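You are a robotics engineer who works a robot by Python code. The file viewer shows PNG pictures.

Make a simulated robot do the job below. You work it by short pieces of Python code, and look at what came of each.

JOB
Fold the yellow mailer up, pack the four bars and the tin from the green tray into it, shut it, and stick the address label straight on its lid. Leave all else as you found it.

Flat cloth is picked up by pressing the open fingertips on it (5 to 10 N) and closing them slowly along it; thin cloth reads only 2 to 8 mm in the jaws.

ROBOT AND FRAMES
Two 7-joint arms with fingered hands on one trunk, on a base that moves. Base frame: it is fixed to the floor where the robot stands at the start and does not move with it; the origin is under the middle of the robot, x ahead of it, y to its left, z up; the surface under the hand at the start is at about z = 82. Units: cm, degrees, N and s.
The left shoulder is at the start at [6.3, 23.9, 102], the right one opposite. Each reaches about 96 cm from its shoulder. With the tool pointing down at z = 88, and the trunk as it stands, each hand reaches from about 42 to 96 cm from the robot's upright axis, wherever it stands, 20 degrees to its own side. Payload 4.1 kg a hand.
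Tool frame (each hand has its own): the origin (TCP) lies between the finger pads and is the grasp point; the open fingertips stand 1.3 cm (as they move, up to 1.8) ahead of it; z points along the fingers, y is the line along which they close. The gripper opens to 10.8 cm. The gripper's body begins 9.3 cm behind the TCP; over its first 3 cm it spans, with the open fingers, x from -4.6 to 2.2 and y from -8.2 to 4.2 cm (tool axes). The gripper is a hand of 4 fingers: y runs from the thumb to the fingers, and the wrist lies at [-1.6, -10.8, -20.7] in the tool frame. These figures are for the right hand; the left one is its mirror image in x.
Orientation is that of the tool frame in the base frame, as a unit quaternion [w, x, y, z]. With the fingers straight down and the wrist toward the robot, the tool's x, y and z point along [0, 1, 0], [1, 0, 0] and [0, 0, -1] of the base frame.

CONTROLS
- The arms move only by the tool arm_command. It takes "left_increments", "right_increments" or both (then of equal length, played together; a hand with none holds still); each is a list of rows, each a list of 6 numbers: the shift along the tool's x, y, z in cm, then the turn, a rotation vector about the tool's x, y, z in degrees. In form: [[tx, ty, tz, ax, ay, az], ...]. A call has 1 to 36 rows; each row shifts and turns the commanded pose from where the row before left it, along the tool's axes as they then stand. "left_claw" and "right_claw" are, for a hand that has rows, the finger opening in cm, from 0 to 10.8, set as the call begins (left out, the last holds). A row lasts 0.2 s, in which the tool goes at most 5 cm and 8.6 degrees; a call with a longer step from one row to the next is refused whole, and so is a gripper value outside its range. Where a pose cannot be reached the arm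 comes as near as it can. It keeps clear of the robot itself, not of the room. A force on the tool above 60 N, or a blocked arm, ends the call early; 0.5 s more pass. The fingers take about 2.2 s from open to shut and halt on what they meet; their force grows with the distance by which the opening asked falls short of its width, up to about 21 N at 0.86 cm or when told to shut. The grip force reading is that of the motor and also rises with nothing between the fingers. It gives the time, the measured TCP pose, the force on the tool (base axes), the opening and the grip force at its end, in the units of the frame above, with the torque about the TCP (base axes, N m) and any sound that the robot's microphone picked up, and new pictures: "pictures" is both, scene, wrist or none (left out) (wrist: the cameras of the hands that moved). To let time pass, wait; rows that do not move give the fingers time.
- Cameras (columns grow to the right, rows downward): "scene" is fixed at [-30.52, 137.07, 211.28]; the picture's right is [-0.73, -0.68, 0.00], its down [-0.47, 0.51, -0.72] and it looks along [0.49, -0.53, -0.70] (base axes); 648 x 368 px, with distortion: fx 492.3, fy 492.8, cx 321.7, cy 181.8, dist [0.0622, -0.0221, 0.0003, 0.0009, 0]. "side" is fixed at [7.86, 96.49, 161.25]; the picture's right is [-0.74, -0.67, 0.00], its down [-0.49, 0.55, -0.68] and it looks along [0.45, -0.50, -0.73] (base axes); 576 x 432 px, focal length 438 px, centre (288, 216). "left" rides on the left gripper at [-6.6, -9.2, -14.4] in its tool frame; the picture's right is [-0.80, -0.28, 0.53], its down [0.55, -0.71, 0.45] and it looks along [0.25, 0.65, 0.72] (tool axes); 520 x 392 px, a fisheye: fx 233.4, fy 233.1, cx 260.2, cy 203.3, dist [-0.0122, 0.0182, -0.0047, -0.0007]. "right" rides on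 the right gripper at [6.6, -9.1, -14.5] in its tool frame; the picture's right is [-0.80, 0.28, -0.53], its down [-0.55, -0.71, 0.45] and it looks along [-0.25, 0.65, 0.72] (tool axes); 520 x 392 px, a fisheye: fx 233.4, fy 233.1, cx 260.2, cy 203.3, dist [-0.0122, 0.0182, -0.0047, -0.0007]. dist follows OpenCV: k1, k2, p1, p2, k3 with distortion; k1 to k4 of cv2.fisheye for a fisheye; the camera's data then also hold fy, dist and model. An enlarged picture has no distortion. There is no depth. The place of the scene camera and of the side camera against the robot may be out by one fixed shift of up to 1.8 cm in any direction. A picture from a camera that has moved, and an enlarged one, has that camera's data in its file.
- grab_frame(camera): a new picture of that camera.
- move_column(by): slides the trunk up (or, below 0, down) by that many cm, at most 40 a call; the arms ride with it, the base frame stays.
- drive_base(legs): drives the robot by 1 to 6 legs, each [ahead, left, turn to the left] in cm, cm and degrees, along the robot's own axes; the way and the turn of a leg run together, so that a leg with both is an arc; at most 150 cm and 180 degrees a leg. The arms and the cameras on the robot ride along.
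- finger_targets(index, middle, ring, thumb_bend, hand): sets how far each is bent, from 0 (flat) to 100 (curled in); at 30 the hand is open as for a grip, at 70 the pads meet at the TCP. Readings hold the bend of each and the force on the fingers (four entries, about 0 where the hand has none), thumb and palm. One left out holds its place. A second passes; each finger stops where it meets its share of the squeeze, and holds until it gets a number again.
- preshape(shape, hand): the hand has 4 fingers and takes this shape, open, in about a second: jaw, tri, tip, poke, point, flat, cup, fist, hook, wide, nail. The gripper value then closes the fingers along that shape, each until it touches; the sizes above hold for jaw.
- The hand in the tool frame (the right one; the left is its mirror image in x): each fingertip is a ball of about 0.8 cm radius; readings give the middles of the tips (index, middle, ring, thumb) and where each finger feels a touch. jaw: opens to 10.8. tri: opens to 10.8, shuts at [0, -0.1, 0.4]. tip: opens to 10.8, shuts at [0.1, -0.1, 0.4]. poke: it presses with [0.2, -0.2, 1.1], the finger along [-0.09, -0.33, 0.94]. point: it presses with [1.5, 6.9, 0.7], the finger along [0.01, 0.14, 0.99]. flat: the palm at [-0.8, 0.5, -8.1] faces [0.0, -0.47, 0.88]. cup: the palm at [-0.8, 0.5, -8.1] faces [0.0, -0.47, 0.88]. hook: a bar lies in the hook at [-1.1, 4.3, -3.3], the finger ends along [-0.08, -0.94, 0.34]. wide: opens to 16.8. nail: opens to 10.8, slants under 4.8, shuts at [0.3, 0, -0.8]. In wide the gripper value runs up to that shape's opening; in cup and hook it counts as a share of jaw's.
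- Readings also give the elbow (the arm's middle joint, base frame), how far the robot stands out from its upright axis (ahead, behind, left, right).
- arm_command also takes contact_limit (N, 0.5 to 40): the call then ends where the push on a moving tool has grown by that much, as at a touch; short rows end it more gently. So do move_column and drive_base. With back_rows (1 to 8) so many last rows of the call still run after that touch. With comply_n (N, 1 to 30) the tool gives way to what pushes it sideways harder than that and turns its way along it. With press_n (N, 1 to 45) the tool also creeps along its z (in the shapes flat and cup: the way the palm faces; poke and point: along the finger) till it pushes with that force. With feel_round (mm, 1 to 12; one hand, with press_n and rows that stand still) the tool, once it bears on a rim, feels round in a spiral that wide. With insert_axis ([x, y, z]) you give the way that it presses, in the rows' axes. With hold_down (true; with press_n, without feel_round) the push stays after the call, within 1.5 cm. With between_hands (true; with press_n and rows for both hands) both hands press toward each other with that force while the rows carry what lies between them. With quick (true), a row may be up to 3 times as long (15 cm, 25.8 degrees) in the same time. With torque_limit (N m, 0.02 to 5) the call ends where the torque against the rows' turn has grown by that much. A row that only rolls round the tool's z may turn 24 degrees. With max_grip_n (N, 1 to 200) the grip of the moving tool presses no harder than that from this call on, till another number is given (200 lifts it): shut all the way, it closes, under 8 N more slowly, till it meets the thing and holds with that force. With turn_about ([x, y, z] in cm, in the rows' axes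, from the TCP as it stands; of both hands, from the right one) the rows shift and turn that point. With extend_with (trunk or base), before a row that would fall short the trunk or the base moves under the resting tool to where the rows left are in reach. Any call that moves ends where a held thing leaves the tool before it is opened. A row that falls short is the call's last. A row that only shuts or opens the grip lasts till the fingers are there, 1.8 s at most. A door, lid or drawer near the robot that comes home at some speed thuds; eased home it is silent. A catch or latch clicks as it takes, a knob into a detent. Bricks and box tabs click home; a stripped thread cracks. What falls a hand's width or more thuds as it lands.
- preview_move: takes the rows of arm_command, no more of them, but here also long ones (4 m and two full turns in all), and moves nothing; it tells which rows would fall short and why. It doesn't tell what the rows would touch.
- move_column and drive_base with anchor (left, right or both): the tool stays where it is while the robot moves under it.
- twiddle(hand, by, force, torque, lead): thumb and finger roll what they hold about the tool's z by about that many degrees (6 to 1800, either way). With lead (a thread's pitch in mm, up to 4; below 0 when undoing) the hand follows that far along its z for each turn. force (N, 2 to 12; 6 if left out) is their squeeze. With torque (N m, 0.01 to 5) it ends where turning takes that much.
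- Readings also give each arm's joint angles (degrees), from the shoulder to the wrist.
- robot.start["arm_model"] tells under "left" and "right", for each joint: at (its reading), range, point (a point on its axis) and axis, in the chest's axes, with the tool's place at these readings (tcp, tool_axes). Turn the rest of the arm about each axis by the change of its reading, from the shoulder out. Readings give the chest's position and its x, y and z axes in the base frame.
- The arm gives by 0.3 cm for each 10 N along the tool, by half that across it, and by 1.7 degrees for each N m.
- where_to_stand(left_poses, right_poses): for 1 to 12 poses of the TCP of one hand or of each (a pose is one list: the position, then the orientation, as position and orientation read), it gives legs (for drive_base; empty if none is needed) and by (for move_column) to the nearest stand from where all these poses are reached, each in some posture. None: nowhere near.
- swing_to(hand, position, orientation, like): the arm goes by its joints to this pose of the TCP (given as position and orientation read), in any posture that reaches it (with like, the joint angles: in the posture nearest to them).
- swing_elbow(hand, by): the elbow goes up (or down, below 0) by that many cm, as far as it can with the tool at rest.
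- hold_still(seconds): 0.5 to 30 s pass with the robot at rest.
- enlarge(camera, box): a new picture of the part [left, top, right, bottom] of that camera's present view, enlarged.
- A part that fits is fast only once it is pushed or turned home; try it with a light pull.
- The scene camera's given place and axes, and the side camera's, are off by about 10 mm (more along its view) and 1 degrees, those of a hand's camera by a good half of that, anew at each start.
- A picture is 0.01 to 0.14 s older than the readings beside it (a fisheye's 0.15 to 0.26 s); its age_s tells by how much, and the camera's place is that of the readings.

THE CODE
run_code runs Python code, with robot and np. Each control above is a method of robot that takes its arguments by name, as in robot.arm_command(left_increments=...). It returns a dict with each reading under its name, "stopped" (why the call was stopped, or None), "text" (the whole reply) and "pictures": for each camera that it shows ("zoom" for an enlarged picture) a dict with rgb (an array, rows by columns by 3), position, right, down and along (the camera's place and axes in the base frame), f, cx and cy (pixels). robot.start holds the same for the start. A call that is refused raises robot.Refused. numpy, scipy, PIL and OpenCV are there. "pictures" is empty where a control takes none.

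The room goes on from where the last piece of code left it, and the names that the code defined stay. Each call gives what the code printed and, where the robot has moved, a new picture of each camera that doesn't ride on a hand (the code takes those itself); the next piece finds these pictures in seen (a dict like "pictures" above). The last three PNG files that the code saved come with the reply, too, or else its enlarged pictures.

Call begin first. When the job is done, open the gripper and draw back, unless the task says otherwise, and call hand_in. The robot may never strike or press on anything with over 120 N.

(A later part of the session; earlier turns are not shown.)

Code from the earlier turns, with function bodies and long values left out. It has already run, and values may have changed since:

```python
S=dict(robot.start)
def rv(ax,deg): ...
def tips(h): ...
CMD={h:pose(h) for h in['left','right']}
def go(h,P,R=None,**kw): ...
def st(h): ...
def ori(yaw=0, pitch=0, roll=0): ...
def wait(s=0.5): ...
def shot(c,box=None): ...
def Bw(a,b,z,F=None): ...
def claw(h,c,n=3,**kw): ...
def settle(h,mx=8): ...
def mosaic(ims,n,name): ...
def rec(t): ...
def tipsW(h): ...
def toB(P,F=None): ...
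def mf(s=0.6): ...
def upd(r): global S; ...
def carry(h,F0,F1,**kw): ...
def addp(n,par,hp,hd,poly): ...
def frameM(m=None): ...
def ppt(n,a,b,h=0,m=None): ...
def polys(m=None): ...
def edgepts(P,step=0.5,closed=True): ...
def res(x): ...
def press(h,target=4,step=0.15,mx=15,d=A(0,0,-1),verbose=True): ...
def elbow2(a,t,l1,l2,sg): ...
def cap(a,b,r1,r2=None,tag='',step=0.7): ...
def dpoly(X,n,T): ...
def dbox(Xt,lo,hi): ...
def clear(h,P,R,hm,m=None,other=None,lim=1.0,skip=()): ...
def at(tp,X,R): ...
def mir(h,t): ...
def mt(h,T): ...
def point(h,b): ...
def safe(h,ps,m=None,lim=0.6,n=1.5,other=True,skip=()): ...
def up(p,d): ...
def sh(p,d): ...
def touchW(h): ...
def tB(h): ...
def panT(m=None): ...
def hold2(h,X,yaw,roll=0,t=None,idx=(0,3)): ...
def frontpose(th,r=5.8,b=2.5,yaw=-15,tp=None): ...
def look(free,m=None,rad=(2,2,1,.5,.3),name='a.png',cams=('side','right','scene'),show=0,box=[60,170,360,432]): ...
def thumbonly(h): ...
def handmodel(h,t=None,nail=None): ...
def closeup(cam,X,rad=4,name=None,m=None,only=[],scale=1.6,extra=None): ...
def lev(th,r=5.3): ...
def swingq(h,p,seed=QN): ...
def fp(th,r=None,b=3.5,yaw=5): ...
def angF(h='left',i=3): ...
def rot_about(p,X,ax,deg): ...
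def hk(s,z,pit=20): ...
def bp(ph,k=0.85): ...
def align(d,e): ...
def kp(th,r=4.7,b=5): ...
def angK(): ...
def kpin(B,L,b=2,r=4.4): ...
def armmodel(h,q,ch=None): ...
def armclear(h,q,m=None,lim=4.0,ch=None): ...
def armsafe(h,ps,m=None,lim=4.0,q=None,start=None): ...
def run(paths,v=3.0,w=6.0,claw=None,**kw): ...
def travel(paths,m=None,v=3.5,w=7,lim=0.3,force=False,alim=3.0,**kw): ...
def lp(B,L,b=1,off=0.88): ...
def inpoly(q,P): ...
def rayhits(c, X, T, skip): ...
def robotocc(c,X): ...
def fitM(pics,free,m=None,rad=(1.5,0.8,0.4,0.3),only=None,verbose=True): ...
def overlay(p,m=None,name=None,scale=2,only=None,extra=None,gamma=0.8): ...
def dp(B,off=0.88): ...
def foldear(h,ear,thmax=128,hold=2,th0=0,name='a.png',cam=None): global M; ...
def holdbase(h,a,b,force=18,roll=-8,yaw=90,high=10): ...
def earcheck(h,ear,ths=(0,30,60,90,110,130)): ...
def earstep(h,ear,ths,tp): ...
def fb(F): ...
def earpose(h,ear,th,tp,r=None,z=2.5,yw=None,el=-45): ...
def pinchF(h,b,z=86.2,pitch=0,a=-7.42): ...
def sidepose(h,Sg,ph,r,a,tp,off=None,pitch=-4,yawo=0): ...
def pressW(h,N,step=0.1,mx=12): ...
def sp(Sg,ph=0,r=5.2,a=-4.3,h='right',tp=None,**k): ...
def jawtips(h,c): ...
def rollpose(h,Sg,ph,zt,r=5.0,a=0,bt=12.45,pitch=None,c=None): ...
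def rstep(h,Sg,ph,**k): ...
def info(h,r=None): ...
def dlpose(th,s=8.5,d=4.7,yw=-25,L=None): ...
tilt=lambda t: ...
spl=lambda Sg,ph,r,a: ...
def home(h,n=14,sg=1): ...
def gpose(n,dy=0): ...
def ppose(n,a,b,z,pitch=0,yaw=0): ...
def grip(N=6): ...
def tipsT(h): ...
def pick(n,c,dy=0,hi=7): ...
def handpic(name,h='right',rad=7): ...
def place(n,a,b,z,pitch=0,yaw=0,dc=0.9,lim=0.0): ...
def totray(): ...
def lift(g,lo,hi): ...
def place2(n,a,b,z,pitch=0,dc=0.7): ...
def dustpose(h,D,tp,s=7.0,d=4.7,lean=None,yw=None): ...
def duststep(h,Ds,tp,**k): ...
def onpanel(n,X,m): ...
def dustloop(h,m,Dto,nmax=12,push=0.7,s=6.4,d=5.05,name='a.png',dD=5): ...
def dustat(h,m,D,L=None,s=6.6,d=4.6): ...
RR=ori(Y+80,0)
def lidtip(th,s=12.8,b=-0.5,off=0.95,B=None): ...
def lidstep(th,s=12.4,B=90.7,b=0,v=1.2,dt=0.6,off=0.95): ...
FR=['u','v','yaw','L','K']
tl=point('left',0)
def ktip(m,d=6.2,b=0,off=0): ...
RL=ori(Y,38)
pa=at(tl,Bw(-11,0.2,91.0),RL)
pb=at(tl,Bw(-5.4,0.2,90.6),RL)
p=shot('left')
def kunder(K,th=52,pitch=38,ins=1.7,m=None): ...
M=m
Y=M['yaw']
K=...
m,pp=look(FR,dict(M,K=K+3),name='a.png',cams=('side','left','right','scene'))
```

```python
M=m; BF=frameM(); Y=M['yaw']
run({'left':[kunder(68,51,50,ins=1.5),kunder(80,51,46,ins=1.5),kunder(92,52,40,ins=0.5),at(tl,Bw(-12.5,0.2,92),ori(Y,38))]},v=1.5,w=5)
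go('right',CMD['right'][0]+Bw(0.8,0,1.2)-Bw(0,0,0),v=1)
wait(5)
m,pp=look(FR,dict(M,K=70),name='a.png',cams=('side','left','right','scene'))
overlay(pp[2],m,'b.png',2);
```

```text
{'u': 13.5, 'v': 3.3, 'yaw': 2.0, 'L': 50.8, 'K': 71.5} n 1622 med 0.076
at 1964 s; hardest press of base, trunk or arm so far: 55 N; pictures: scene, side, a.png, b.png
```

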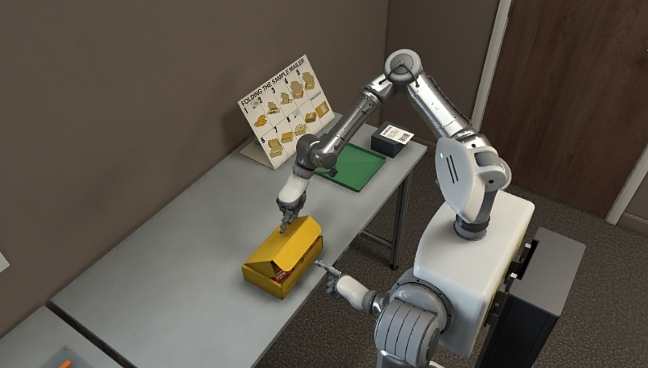

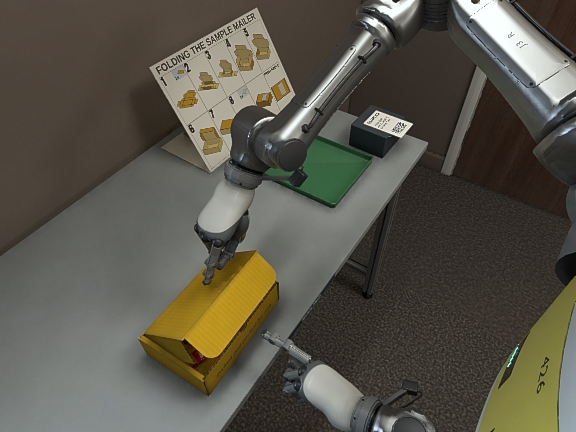

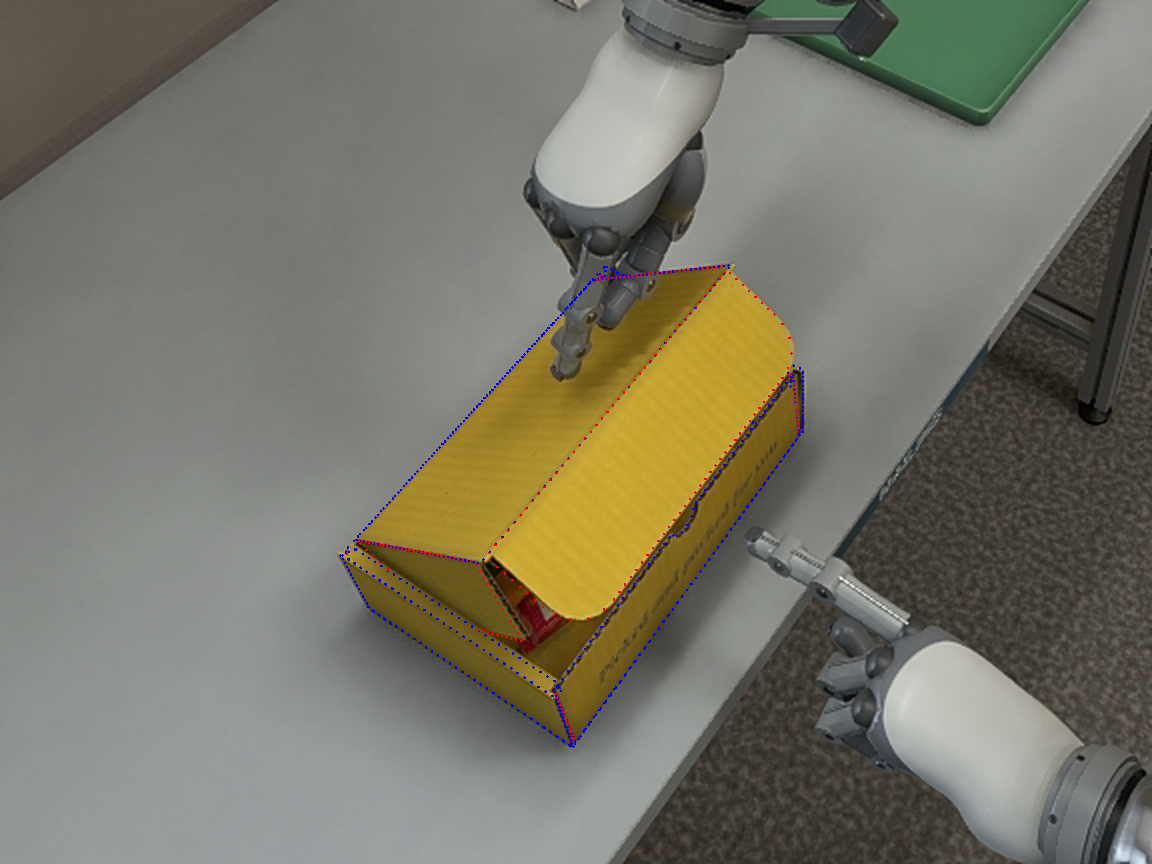

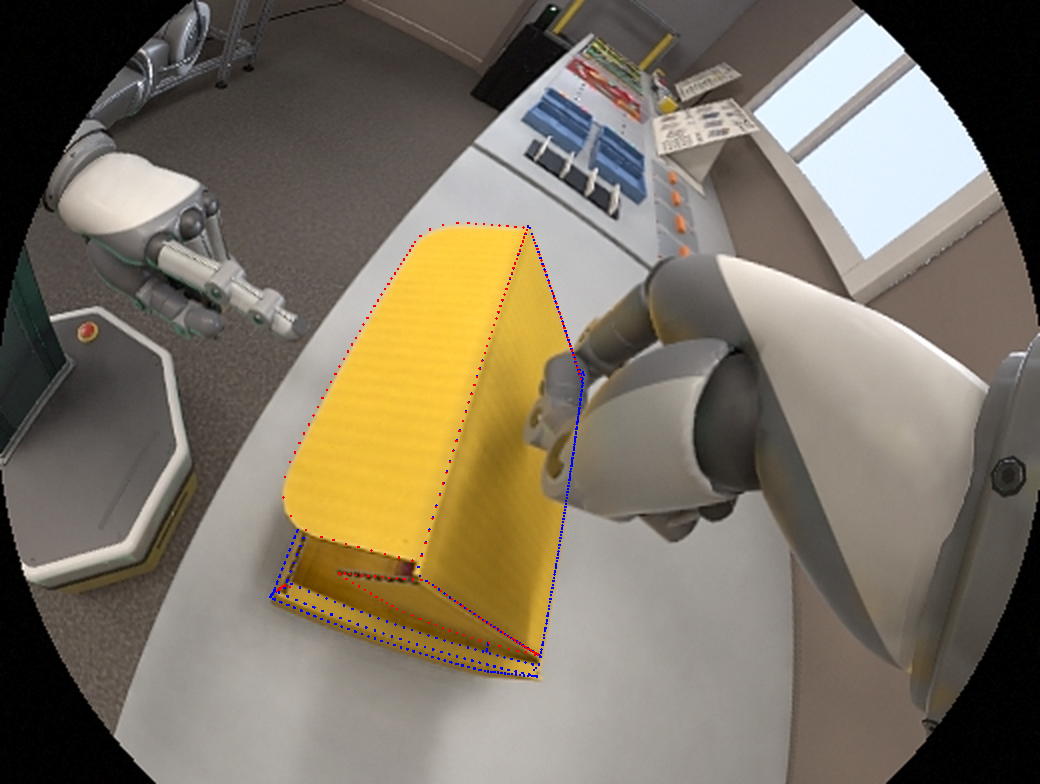

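```python
M=m; BF=frameM(); Y=M['yaw']
bax=BF[1][:,1]
RS=rv(bax,20)@ori(Y+85,0)
print(np.round(BF[1].T@RS[:,2],2))
t=tips('right')[0]; print(t)
ps=[at(t,Bw(4,0,99),RR),at(t,Bw(10.3,0,94),RS),at(t,Bw(9.0,0,87.6),RS)]
print(clear('right',*ps[-1],handmodel('right'),M,None,1.5))
travel({'right':ps},M,v=2.5)
RL=ori(Y,22)
def kpush(th,K,d=4.3,off=0.93,b=0,m=None):
    mm=dict(m or M,L=th,B=90,K=K); return ppt('K',28.75+d,b,-off,mm)
for th,K,d in[(51,72,4.7),(52,85,4.5),(54,95,4.3),(58,105,4.1),(63,106,4.0),(68,105,4.0),(72,103,3.9)]:
    X=kpush(th,K,d); mm=dict(M,L=th,K=K,B=90)
    print(th,K,np.round(toB(X),2).tolist(),'tip outer',np.round(toB(ktip(mm,6.2,0,-0.15)),2).tolist(),clear('left',*at(tl,X,RL),handmodel('left'),mm,None,1.0))
print('F top inner',np.round(toB(ppt('F',-14.25,5,0.15,M)),2))
ps=[at(tl,Bw(-13,0,97),ori(Y,28)),at(tl,kpush(51,72,4.6,off=2.0),RL)]
travel({'left':ps},M,v=2.5)
for h in['left','right']: st(h); print(np.round(toB(tipsW(h))[0],2))
```

```text
[-0.34  0.   -0.94]
[-0.07  5.91  0.42]
{'B:thb': 1.5, 'B:idx': 1.0, 'B:idxtip': 0.7, 'L:thb': 1.4, 'L:idx': 1.0, 'L:idxtip': 0.9}
51 72 [-8.27, 0.0, 96.41] tip outer [-9.1, 0.0, 94.93] {'K:idxtip': 0.0}
52 85 [-7.73, 0.0, 95.33] tip outer [-8.31, 0.0, 93.56] {'K:idxtip': 0.0}
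54 95 [-7.29, 0.0, 94.38] tip outer [-7.6, -0.0, 92.35] {'K:idxtip': 0.0}
58 105 [-6.93, -0.0, 93.1] tip outer [-6.8, -0.0, 90.86] {'K:idxtip': 0.0}
63 106 [-7.15, -0.0, 91.89] tip outer [-6.8, 0.0, 89.59] {'K:idxtip': 0.0}
68 105 [-7.4, 0.0, 90.64] tip outer [-6.9, 0.0, 88.36] {'F:idxtip': 1.0, 'K:idxtip': 0.0}
72 103 [-7.61, 0.0, 89.74] tip outer [-7.03, 0.0, 87.38] {'F:idxtip': 0.4, 'K:idxtip': 0.0}
F top inner [-7.    5.   89.05]
left uvz [-3.93  3.73 90.89] err [-0.01 -0.17 -0.09] F [-0.  -0.2  0.4] ff [0.0, 0.0, 0.1, 0.0, 0.0, 0.0] q [-4, 2, -62, 128, -52, -87, 46]
[-8.76 -0.23 97.29]
right uvz [22.34 -2.27 88.14] err [ 0.06 -0.   -0.05] F [-0.3 -1.   0.7] ff [0.1, 0.0, 0.0, 0.0, 0.0, 0.1] q [80, 29, -86, 55, 135, -66, -54]
[ 9.03 -0.   87.54]
at 1968 s; hardest press of base, trunk or arm so far: 55 N; pictures: scene, side
```

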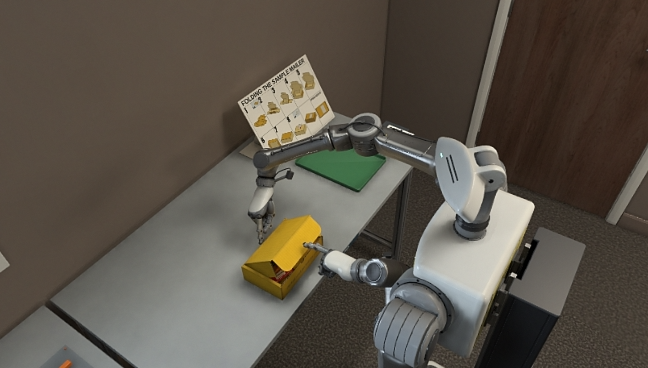

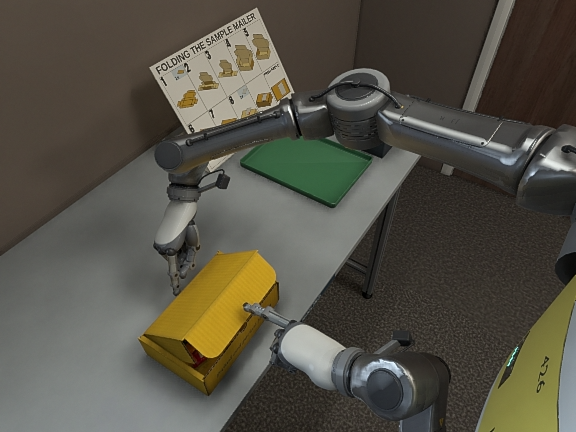

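```python
go('right',CMD['right'][0]+Bw(-0.6,0,0)-Bw(0,0,0),v=0.8)
def rep(tag):
    f=mf(0.5); print(tag,'L',f['left'],S['left_finger forces'][0],np.round(toB(tipsW('left'))[0],2).tolist(),'R',f['right'],S['right_finger forces'][0],np.round(toB(tipsW('right'))[0],2).tolist()); return f
for th,K,d in[(51,72,4.7),(51.5,80,4.6),(52,88,4.5),(54,95,4.3)]:
    run({'left':[at(tl,kpush(th,K,d),RL)]},v=1.2); f=rep((th,K))
    if np.linalg.norm(f['left'])>7: break
m,pp=look(FR,dict(M,K=K-3,L=th),name='a.png',cams=('side','left','right','scene'))
overlay(pp[1],m,'b.png',2); print(np.round(onpanel('K',tipsW('left')[0],m),2))
```

```text
(51, 72) L [ 0.42 -0.06  0.04] 0.1 [-8.14, -0.19, 96.28] R [ 0.2   0.13 -0.2 ] 0.0 [8.5, -0.08, 87.48]
(51.5, 80) L [-0.17 -0.19  0.24] 0.3 [-7.99, -0.13, 95.62] R [ 0.12 -0.23  0.  ] 0.0 [8.5, -0.08, 87.48]
(52, 88) L [-0.46 -0.57  0.74] 0.8 [-7.83, -0.01, 94.84] R [ 0.02 -0.07  0.61] 0.0 [8.49, -0.09, 87.48]
(54, 95) L [-0.38 -0.54  0.72] 1.1 [-7.44, 0.01, 93.65] R [0.1  0.42 0.3 ] 0.2 [8.5, -0.09, 87.48]
{'u': 13.6, 'v': 3.3, 'yaw': 2.5, 'L': 55.2, 'K': 82.6} n 1721 med 0.087
[33.62  0.09  0.15]
at 1974 s; hardest press of base, trunk or arm so far: 55 N; pictures: scene, side, a.png, b.png
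```

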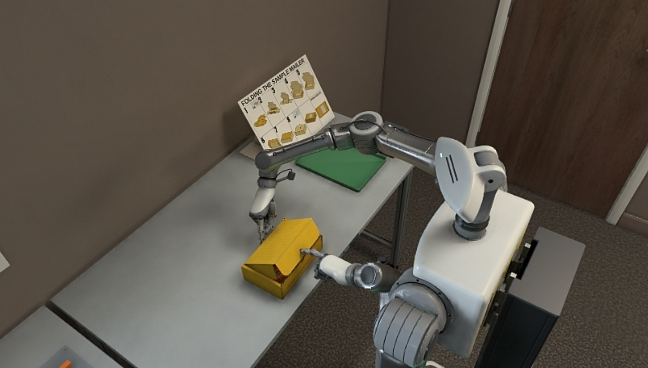

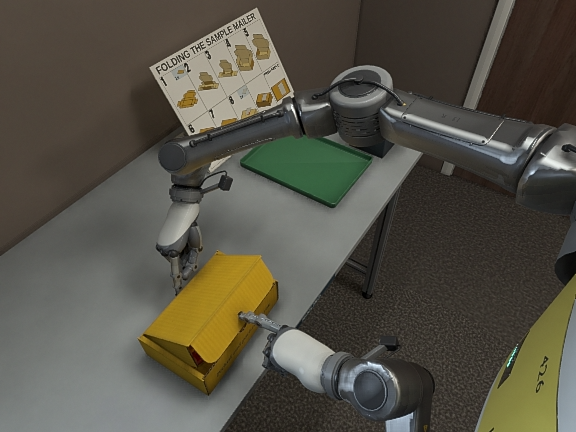

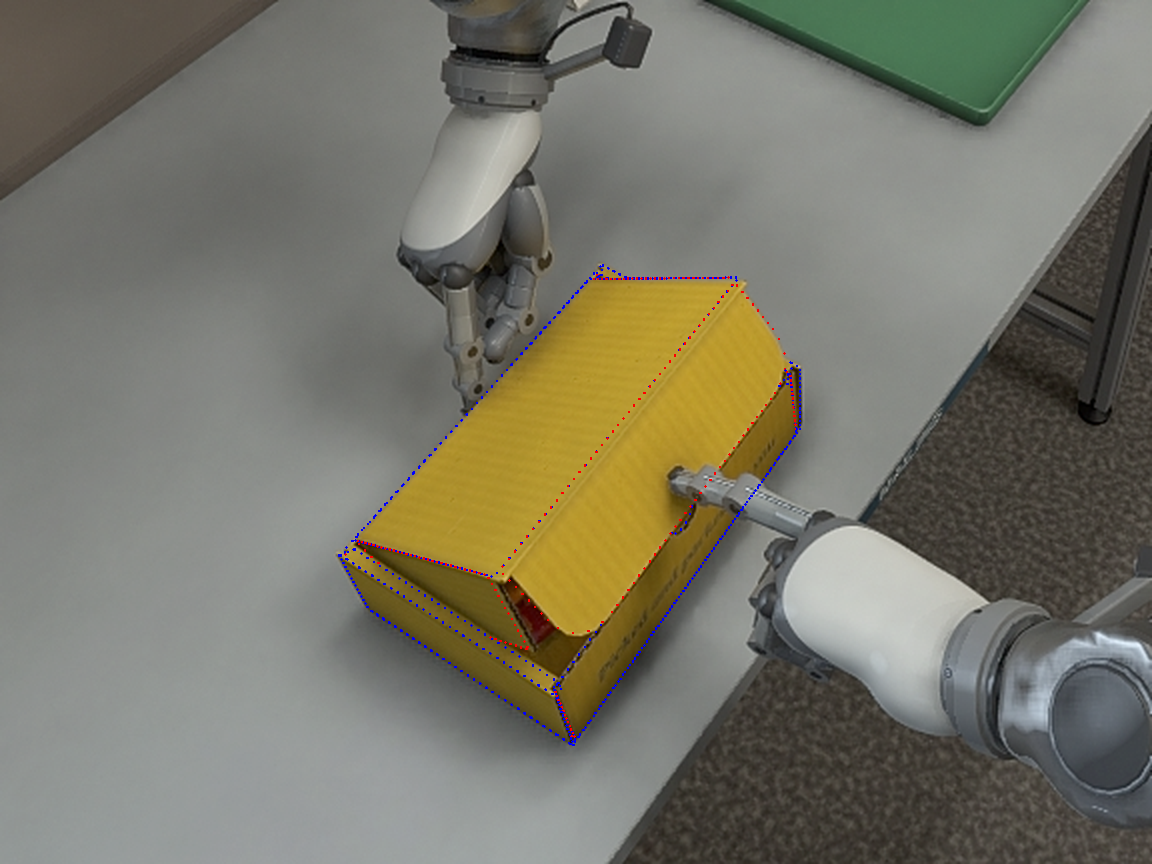

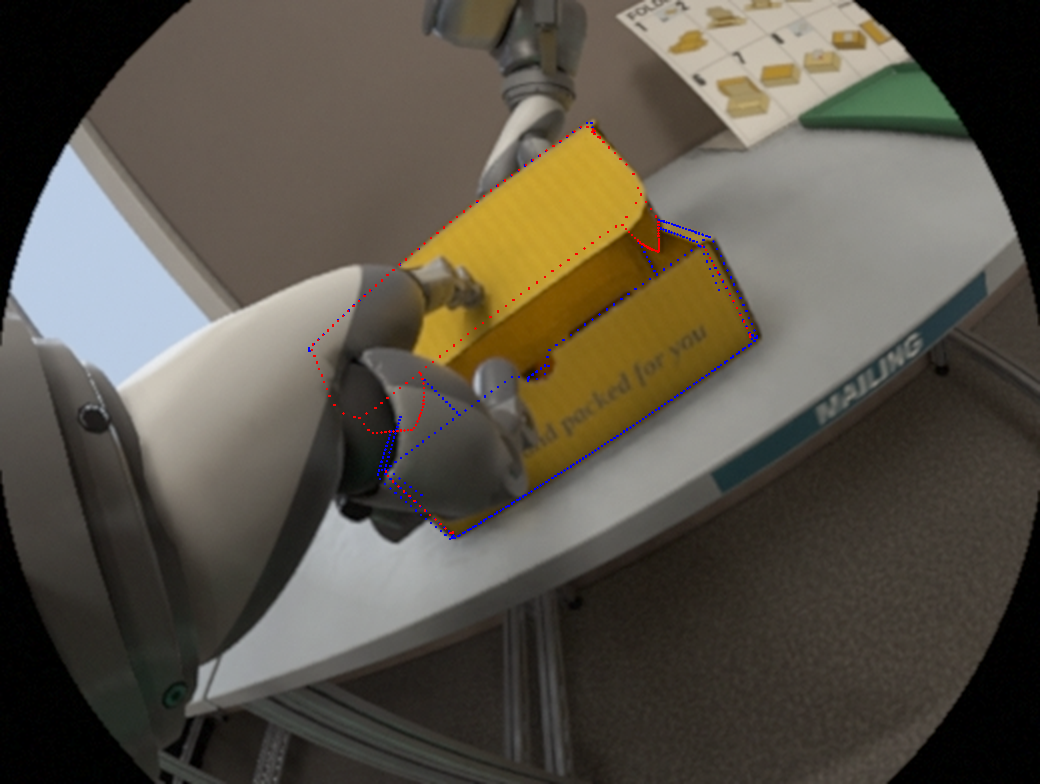

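```python
res=[]
for L0,K0 in[(58,86),(60,84),(57,90)]:
    mm=fitM(pp,FR,dict(M,L=L0,K=K0),rad=(1,.7,.5,.3,.3)); res.append(mm)
    print(np.round(onpanel('K',tipsW('left')[0],mm),2))
m=res[0]; overlay(pp[0],m,'a.png'); overlay(pp[1],m,'b.png'); overlay(pp[2],m,'c.png');
```

```text
{'u': 13.6, 'v': 3.3, 'yaw': 2.5, 'L': 55.1, 'K': 82.2} n 1661 med 0.084
[33.65  0.08  0.19]
{'u': 13.6, 'v': 3.3, 'yaw': 2.5, 'L': 55.1, 'K': 82.2} n 1661 med 0.084
[33.65  0.08  0.19]
{'u': 13.6, 'v': 3.3, 'yaw': 2.5, 'L': 55.1, 'K': 82.2} n 1661 med 0.084
[33.65  0.08  0.19]
at 1974 s; hardest press of base, trunk or arm so far: 55 N; pictures: a.png, b.png, c.png
```

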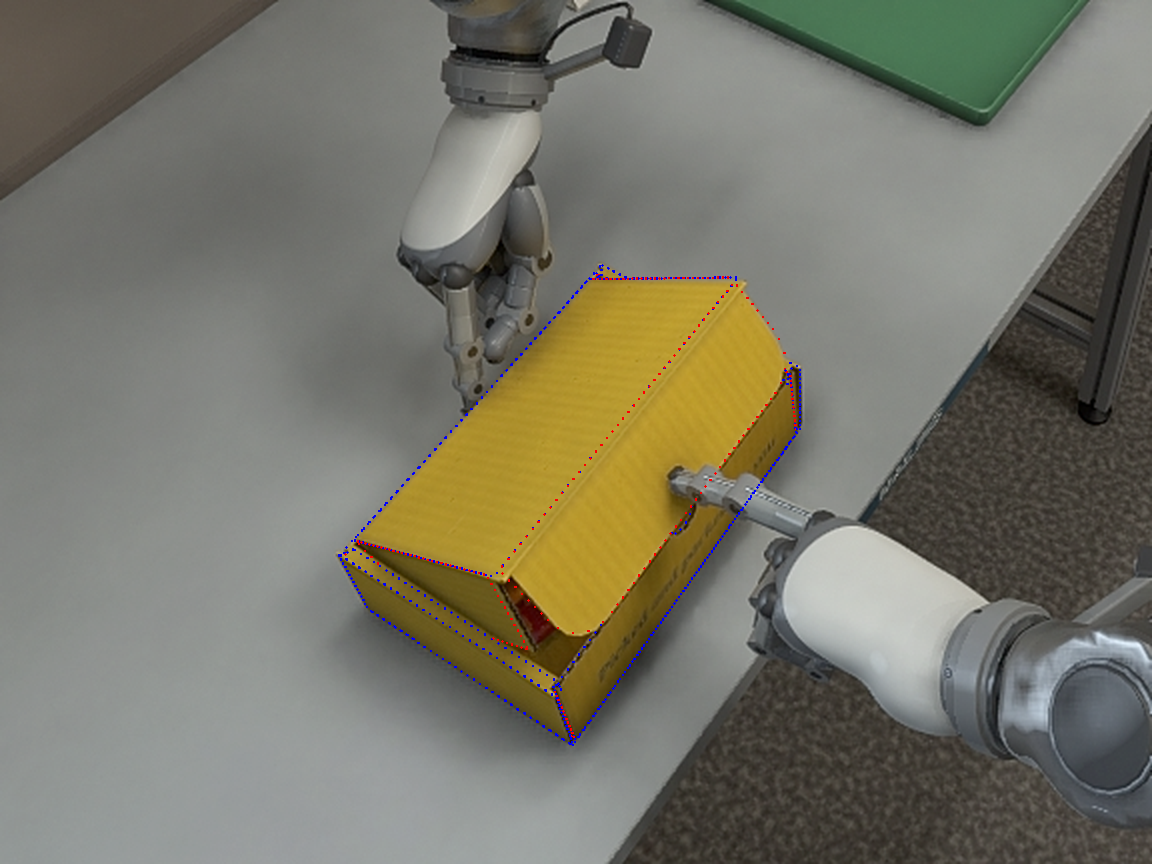

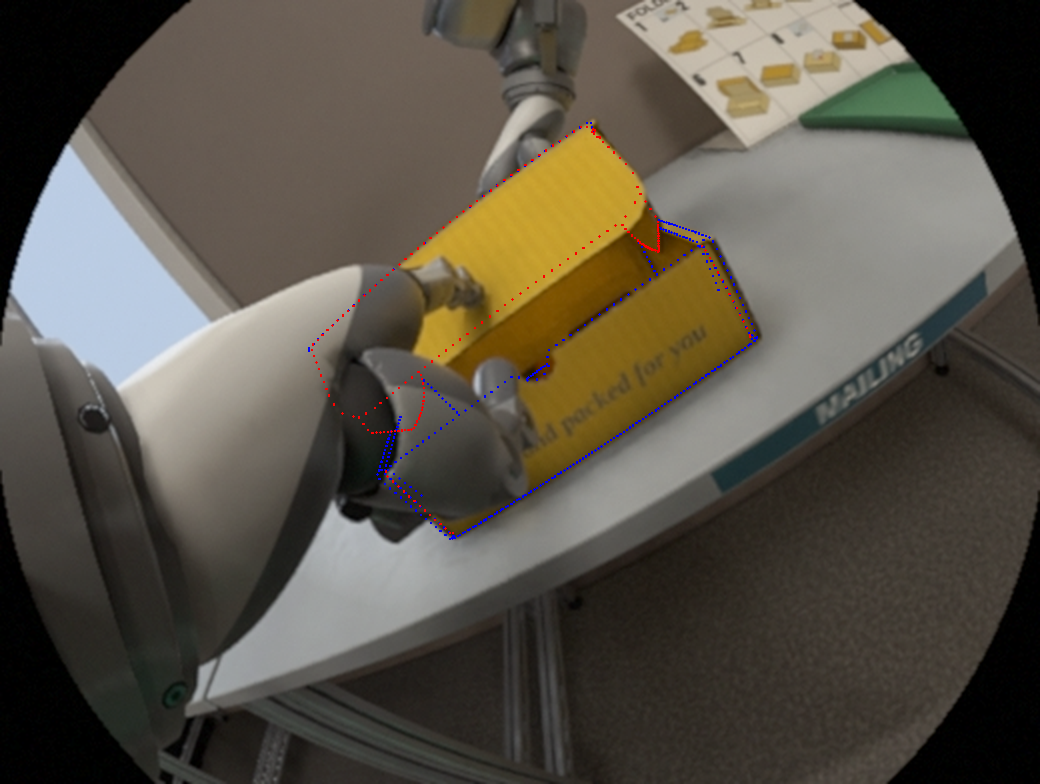

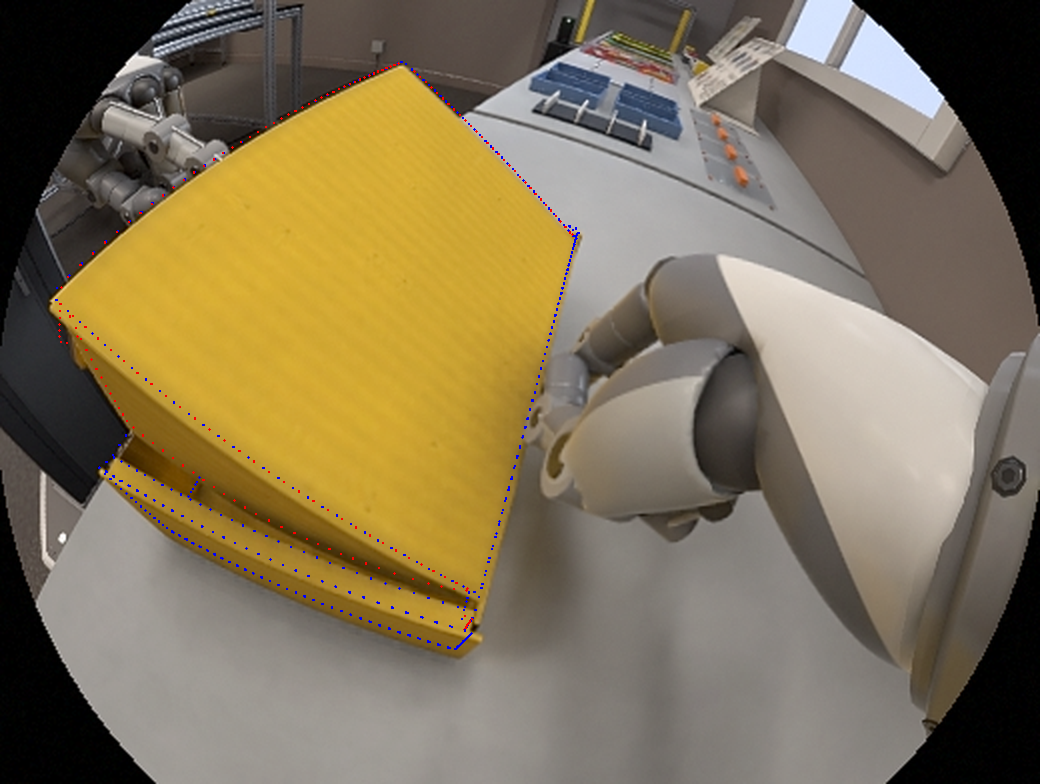

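```python
mm=fitM([pp[0],pp[1],pp[3]],FR,dict(m,L=57,K=89),rad=(.7,.5,.3,.3)); print(np.round(onpanel('K',tipsW('left')[0],mm),2))
M=dict(mm); BF=frameM(); Y=M['yaw']
print(np.round(toB(tipsW('left')[0]),2),np.round(toB(kpush(56.5,99,4.0)),2),np.round(toB(kpush(57,106,4.0)),2))
go('right',CMD['right'][0]+Bw(-0.3,0,0)-Bw(0,0,0),v=0.8)
X=tipsW('left')[0]
go('left',CMD['left'][0]+Bw(0.75,0,0)-Bw(0,0,0),v=1.0); rep('in')
m,pp=look(FR,dict(M,K=97,L=56),name='a.png',cams=('side','left','scene'),rad=(1,.7,.5,.3,.3))
overlay(pp[1],m,'b.png',2); print(np.round(onpanel('K',tipsW('left')[0],m),2))
```

```text
{'u': 13.6, 'v': 3.3, 'yaw': 2.5, 'L': 55.4, 'K': 83.0} n 1353 med 0.079
[33.58  0.07  0.1 ]
[-7.600e+00  7.000e-02  9.365e+01] [-7.15  0.   93.81] [-6.77  0.   93.4 ]
in L [-1.27  0.31  0.11] 1.1 [-6.55, -0.43, 94.57] R [ 0.89 -0.21 -0.7 ] 0.9 [8.15, -0.09, 87.64]
{'u': 13.6, 'v': 3.0, 'yaw': 4.2, 'L': 49.4, 'K': 97.3} n 1358 med 0.086
[33.66  0.06 -0.26]
at 1976 s; hardest press of base, trunk or arm so far: 55 N; pictures: scene, side, a.png, b.png
```

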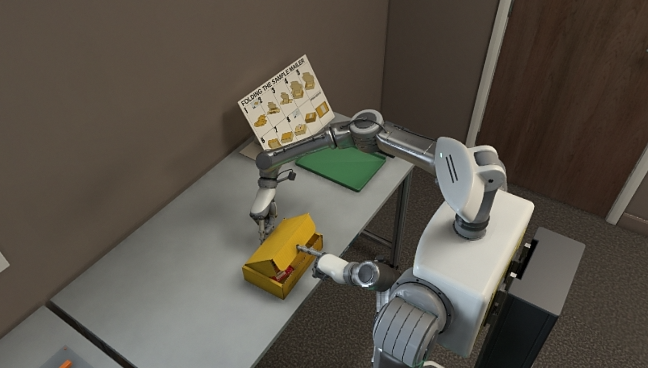

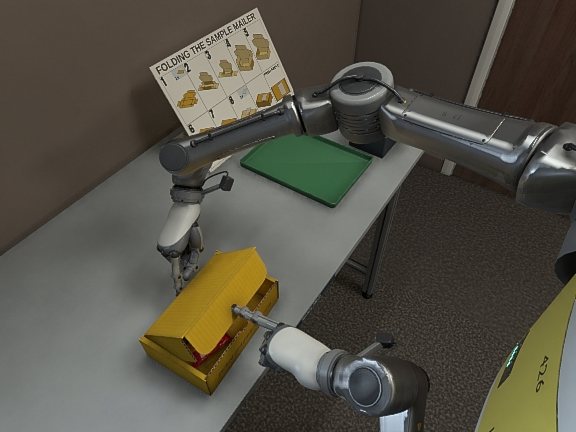

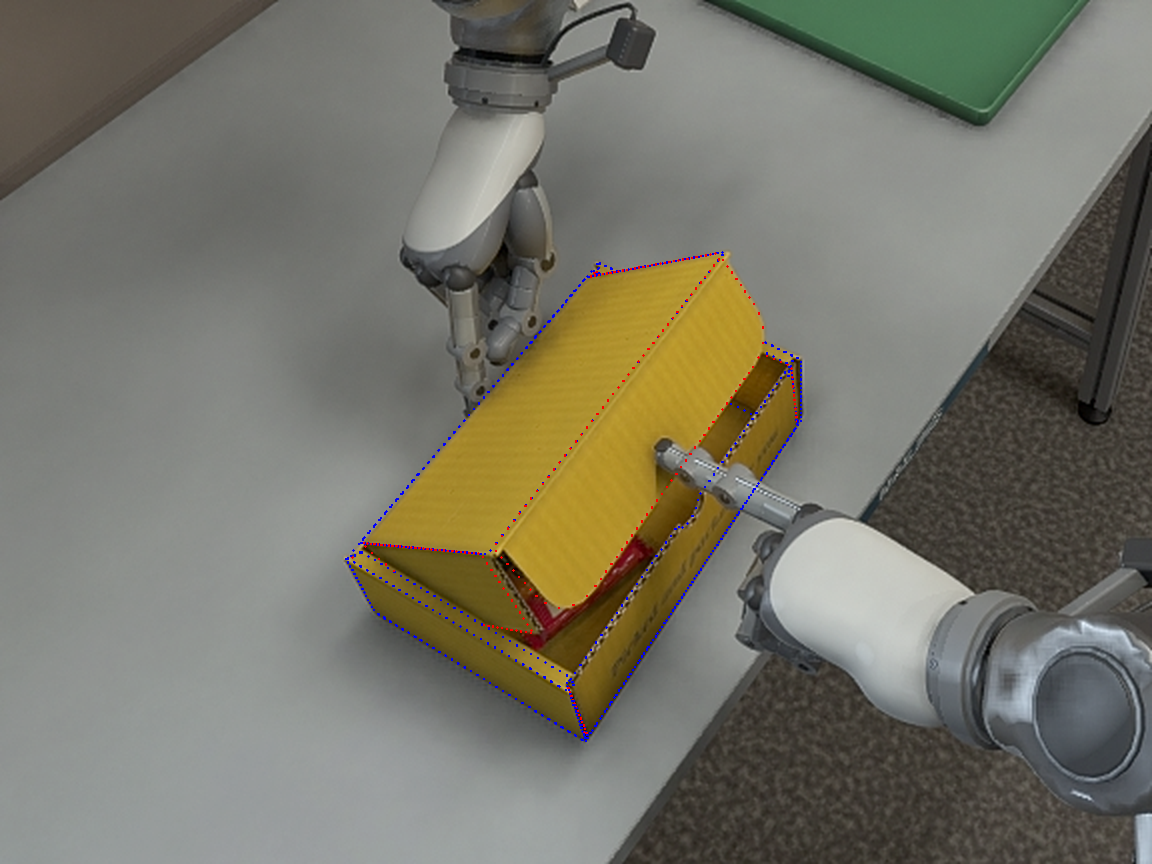

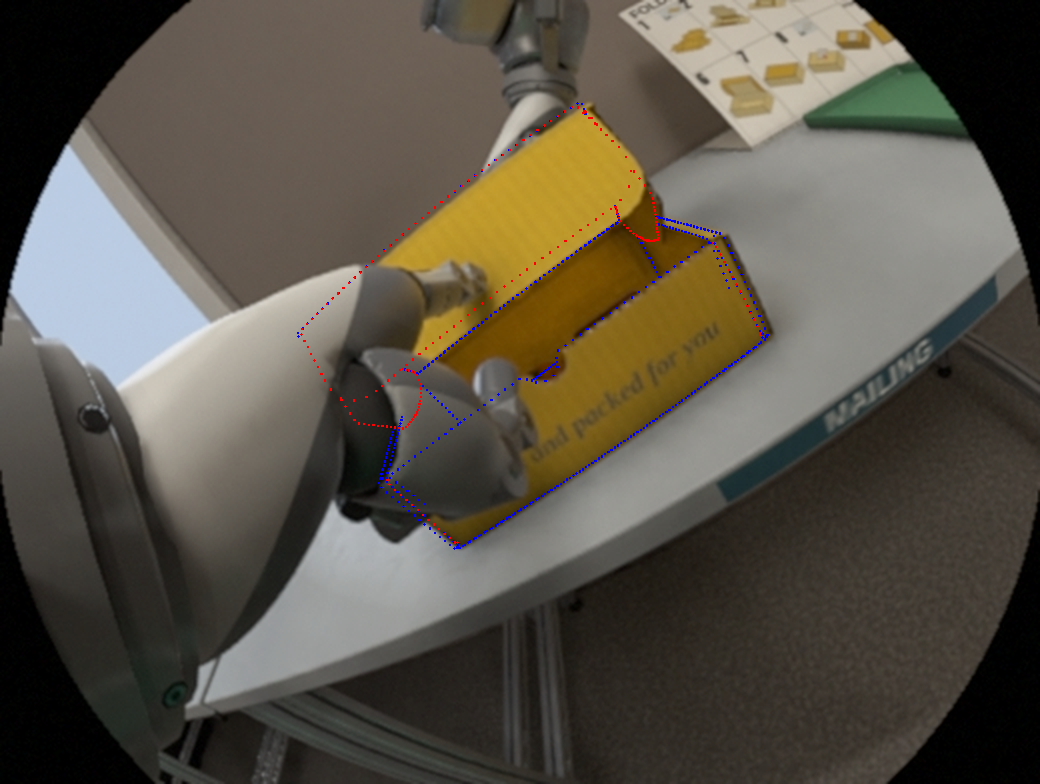

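```python
M=dict(m); BF=frameM(); Y=M['yaw']
HG=toB(ppt('L',14.25,0,0,dict(M,B=90))); print(HG)
def ballarc(z,r=14.7,b=0):
    return Bw(HG[0]-np.sqrt(r*r-(z-HG[2])**2),b,z)
def ltip(X,v=1.0):
    t=0.6*tips('left')[0]+0.4*tl
    run({'left':[at(t,X,RL)]},v=v)
for z in(93.6,92.6,92.0):
    ltip(ballarc(z)); f=rep(z)
m,pp=look(FR,dict(M,K=105,L=61),name=None,cams=('side','left','scene'),rad=(1,.7,.5,.3,.3))
overlay(pp[1],m,'b.png',2,only=[]); print(np.round(onpanel('K',tipsW('left')[0],m),2))
closeup('side',Bw(-7,6,89.5),5,'a.png',m);
```

```text
[ 7.45000000e+00 -3.99825998e-15  8.90604466e+01]
93.6 L [-1.47 -0.19  0.53] 1.0 [-6.53, 0.29, 94.22] R [ 1.16 -0.18 -0.14] 1.1 [8.21, 0.08, 87.64]
92.6 L [-1.45  0.75  0.83] 1.3 [-6.83, -0.79, 92.84] R [ 1.43 -0.    0.3 ] 1.4 [8.21, 0.07, 87.65]
92.0 L [-0.    0.18  0.03] 0.1 [-7.21, 0.3, 91.81] R [ 0.39 -0.13  0.05] 0.4 [8.23, 0.02, 87.74]
{'u': 13.4, 'v': 3.1, 'yaw': 4.7, 'L': 56.5, 'K': 94.6} n 1149 med 0.057
[34.56  0.31  0.41]
at 1981 s; hardest press of base, trunk or arm so far: 55 N; pictures: scene, side, b.png, a.png
```

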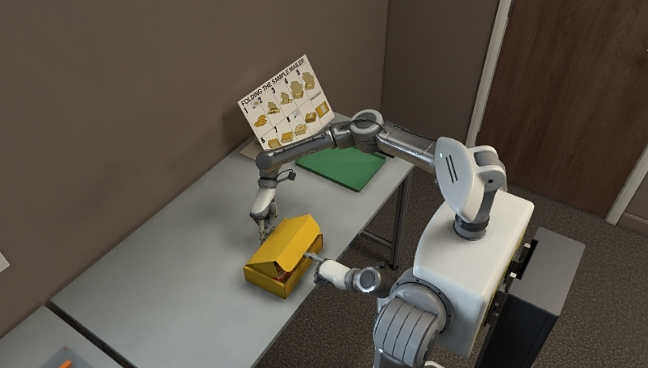

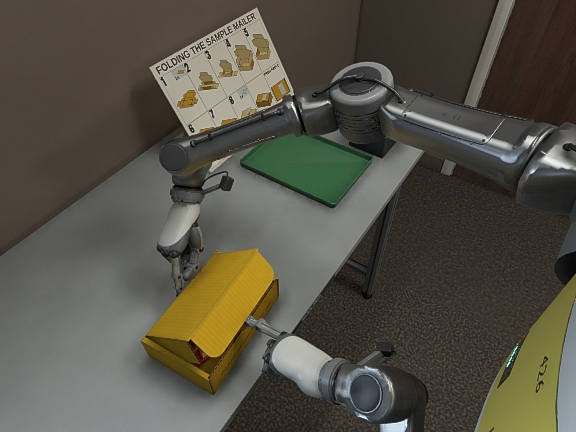

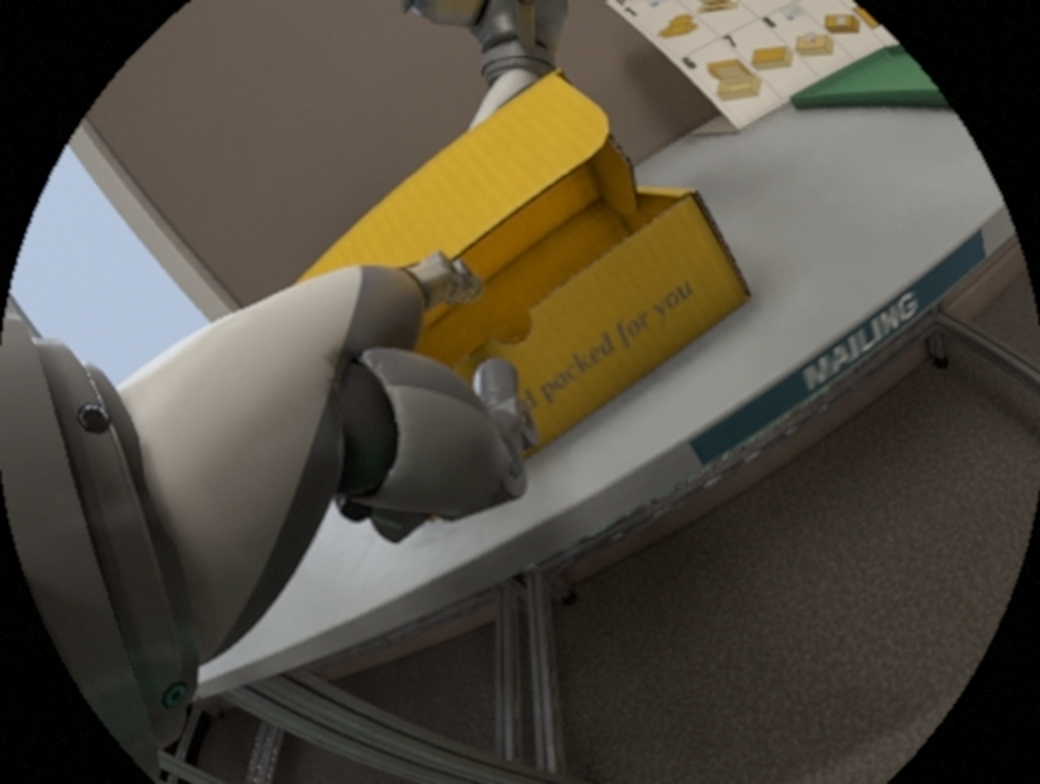

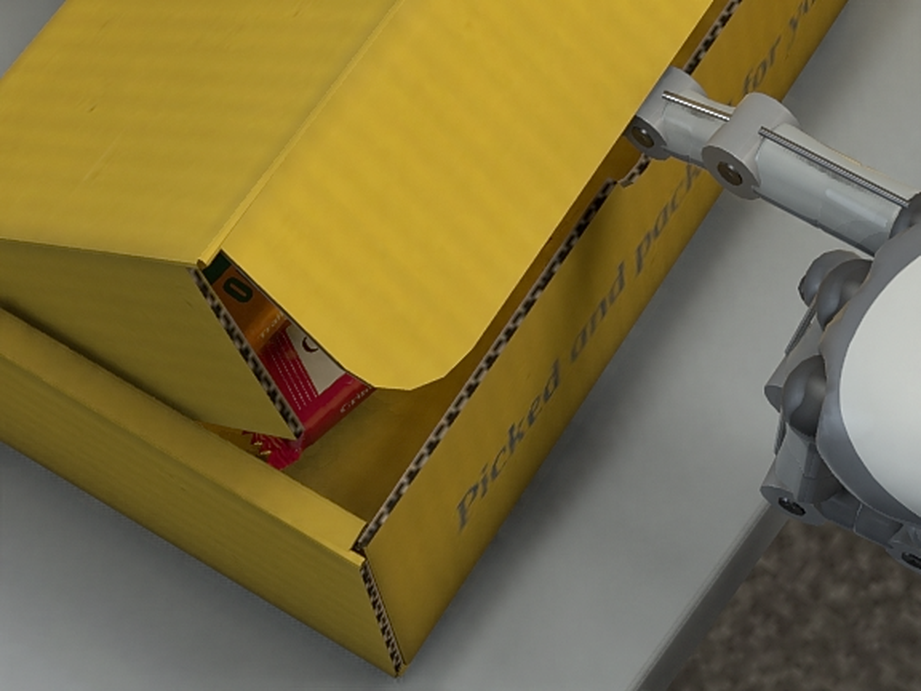

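```python
go('left',CMD['left'][0]+Bw(-1,0,-0.6)-Bw(0,0,0),v=1.5)
go('left',CMD['left'][0]+Bw(-4.5,0,0)-Bw(0,0,0),v=2)
t=tips('right')[0]
ps=[at(t,Bw(10.3,0,88),RS),at(t,Bw(10.3,0,95),RS),at(t,Bw(3,0,100),RR),at(t,Bw(-0.3,0,99.5),RR)]
travel({'right':ps},dict(M,L=50,K=80),v=2.5,lim=-0.3)
m,pp=look(FR,dict(M,K=80,L=51),name='a.png',cams=('side','left','right','scene'))
overlay(pp[1],m,'b.png',2); overlay(pp[2],m,'c.png',2);
```

```text
{'u': 13.4, 'v': 3.0, 'yaw': 4.7, 'L': 51.6, 'K': 81.9} n 1657 med 0.073
at 1985 s; hardest press of base, trunk or arm so far: 55 N; pictures: scene, side, a.png, b.png, c.png
```

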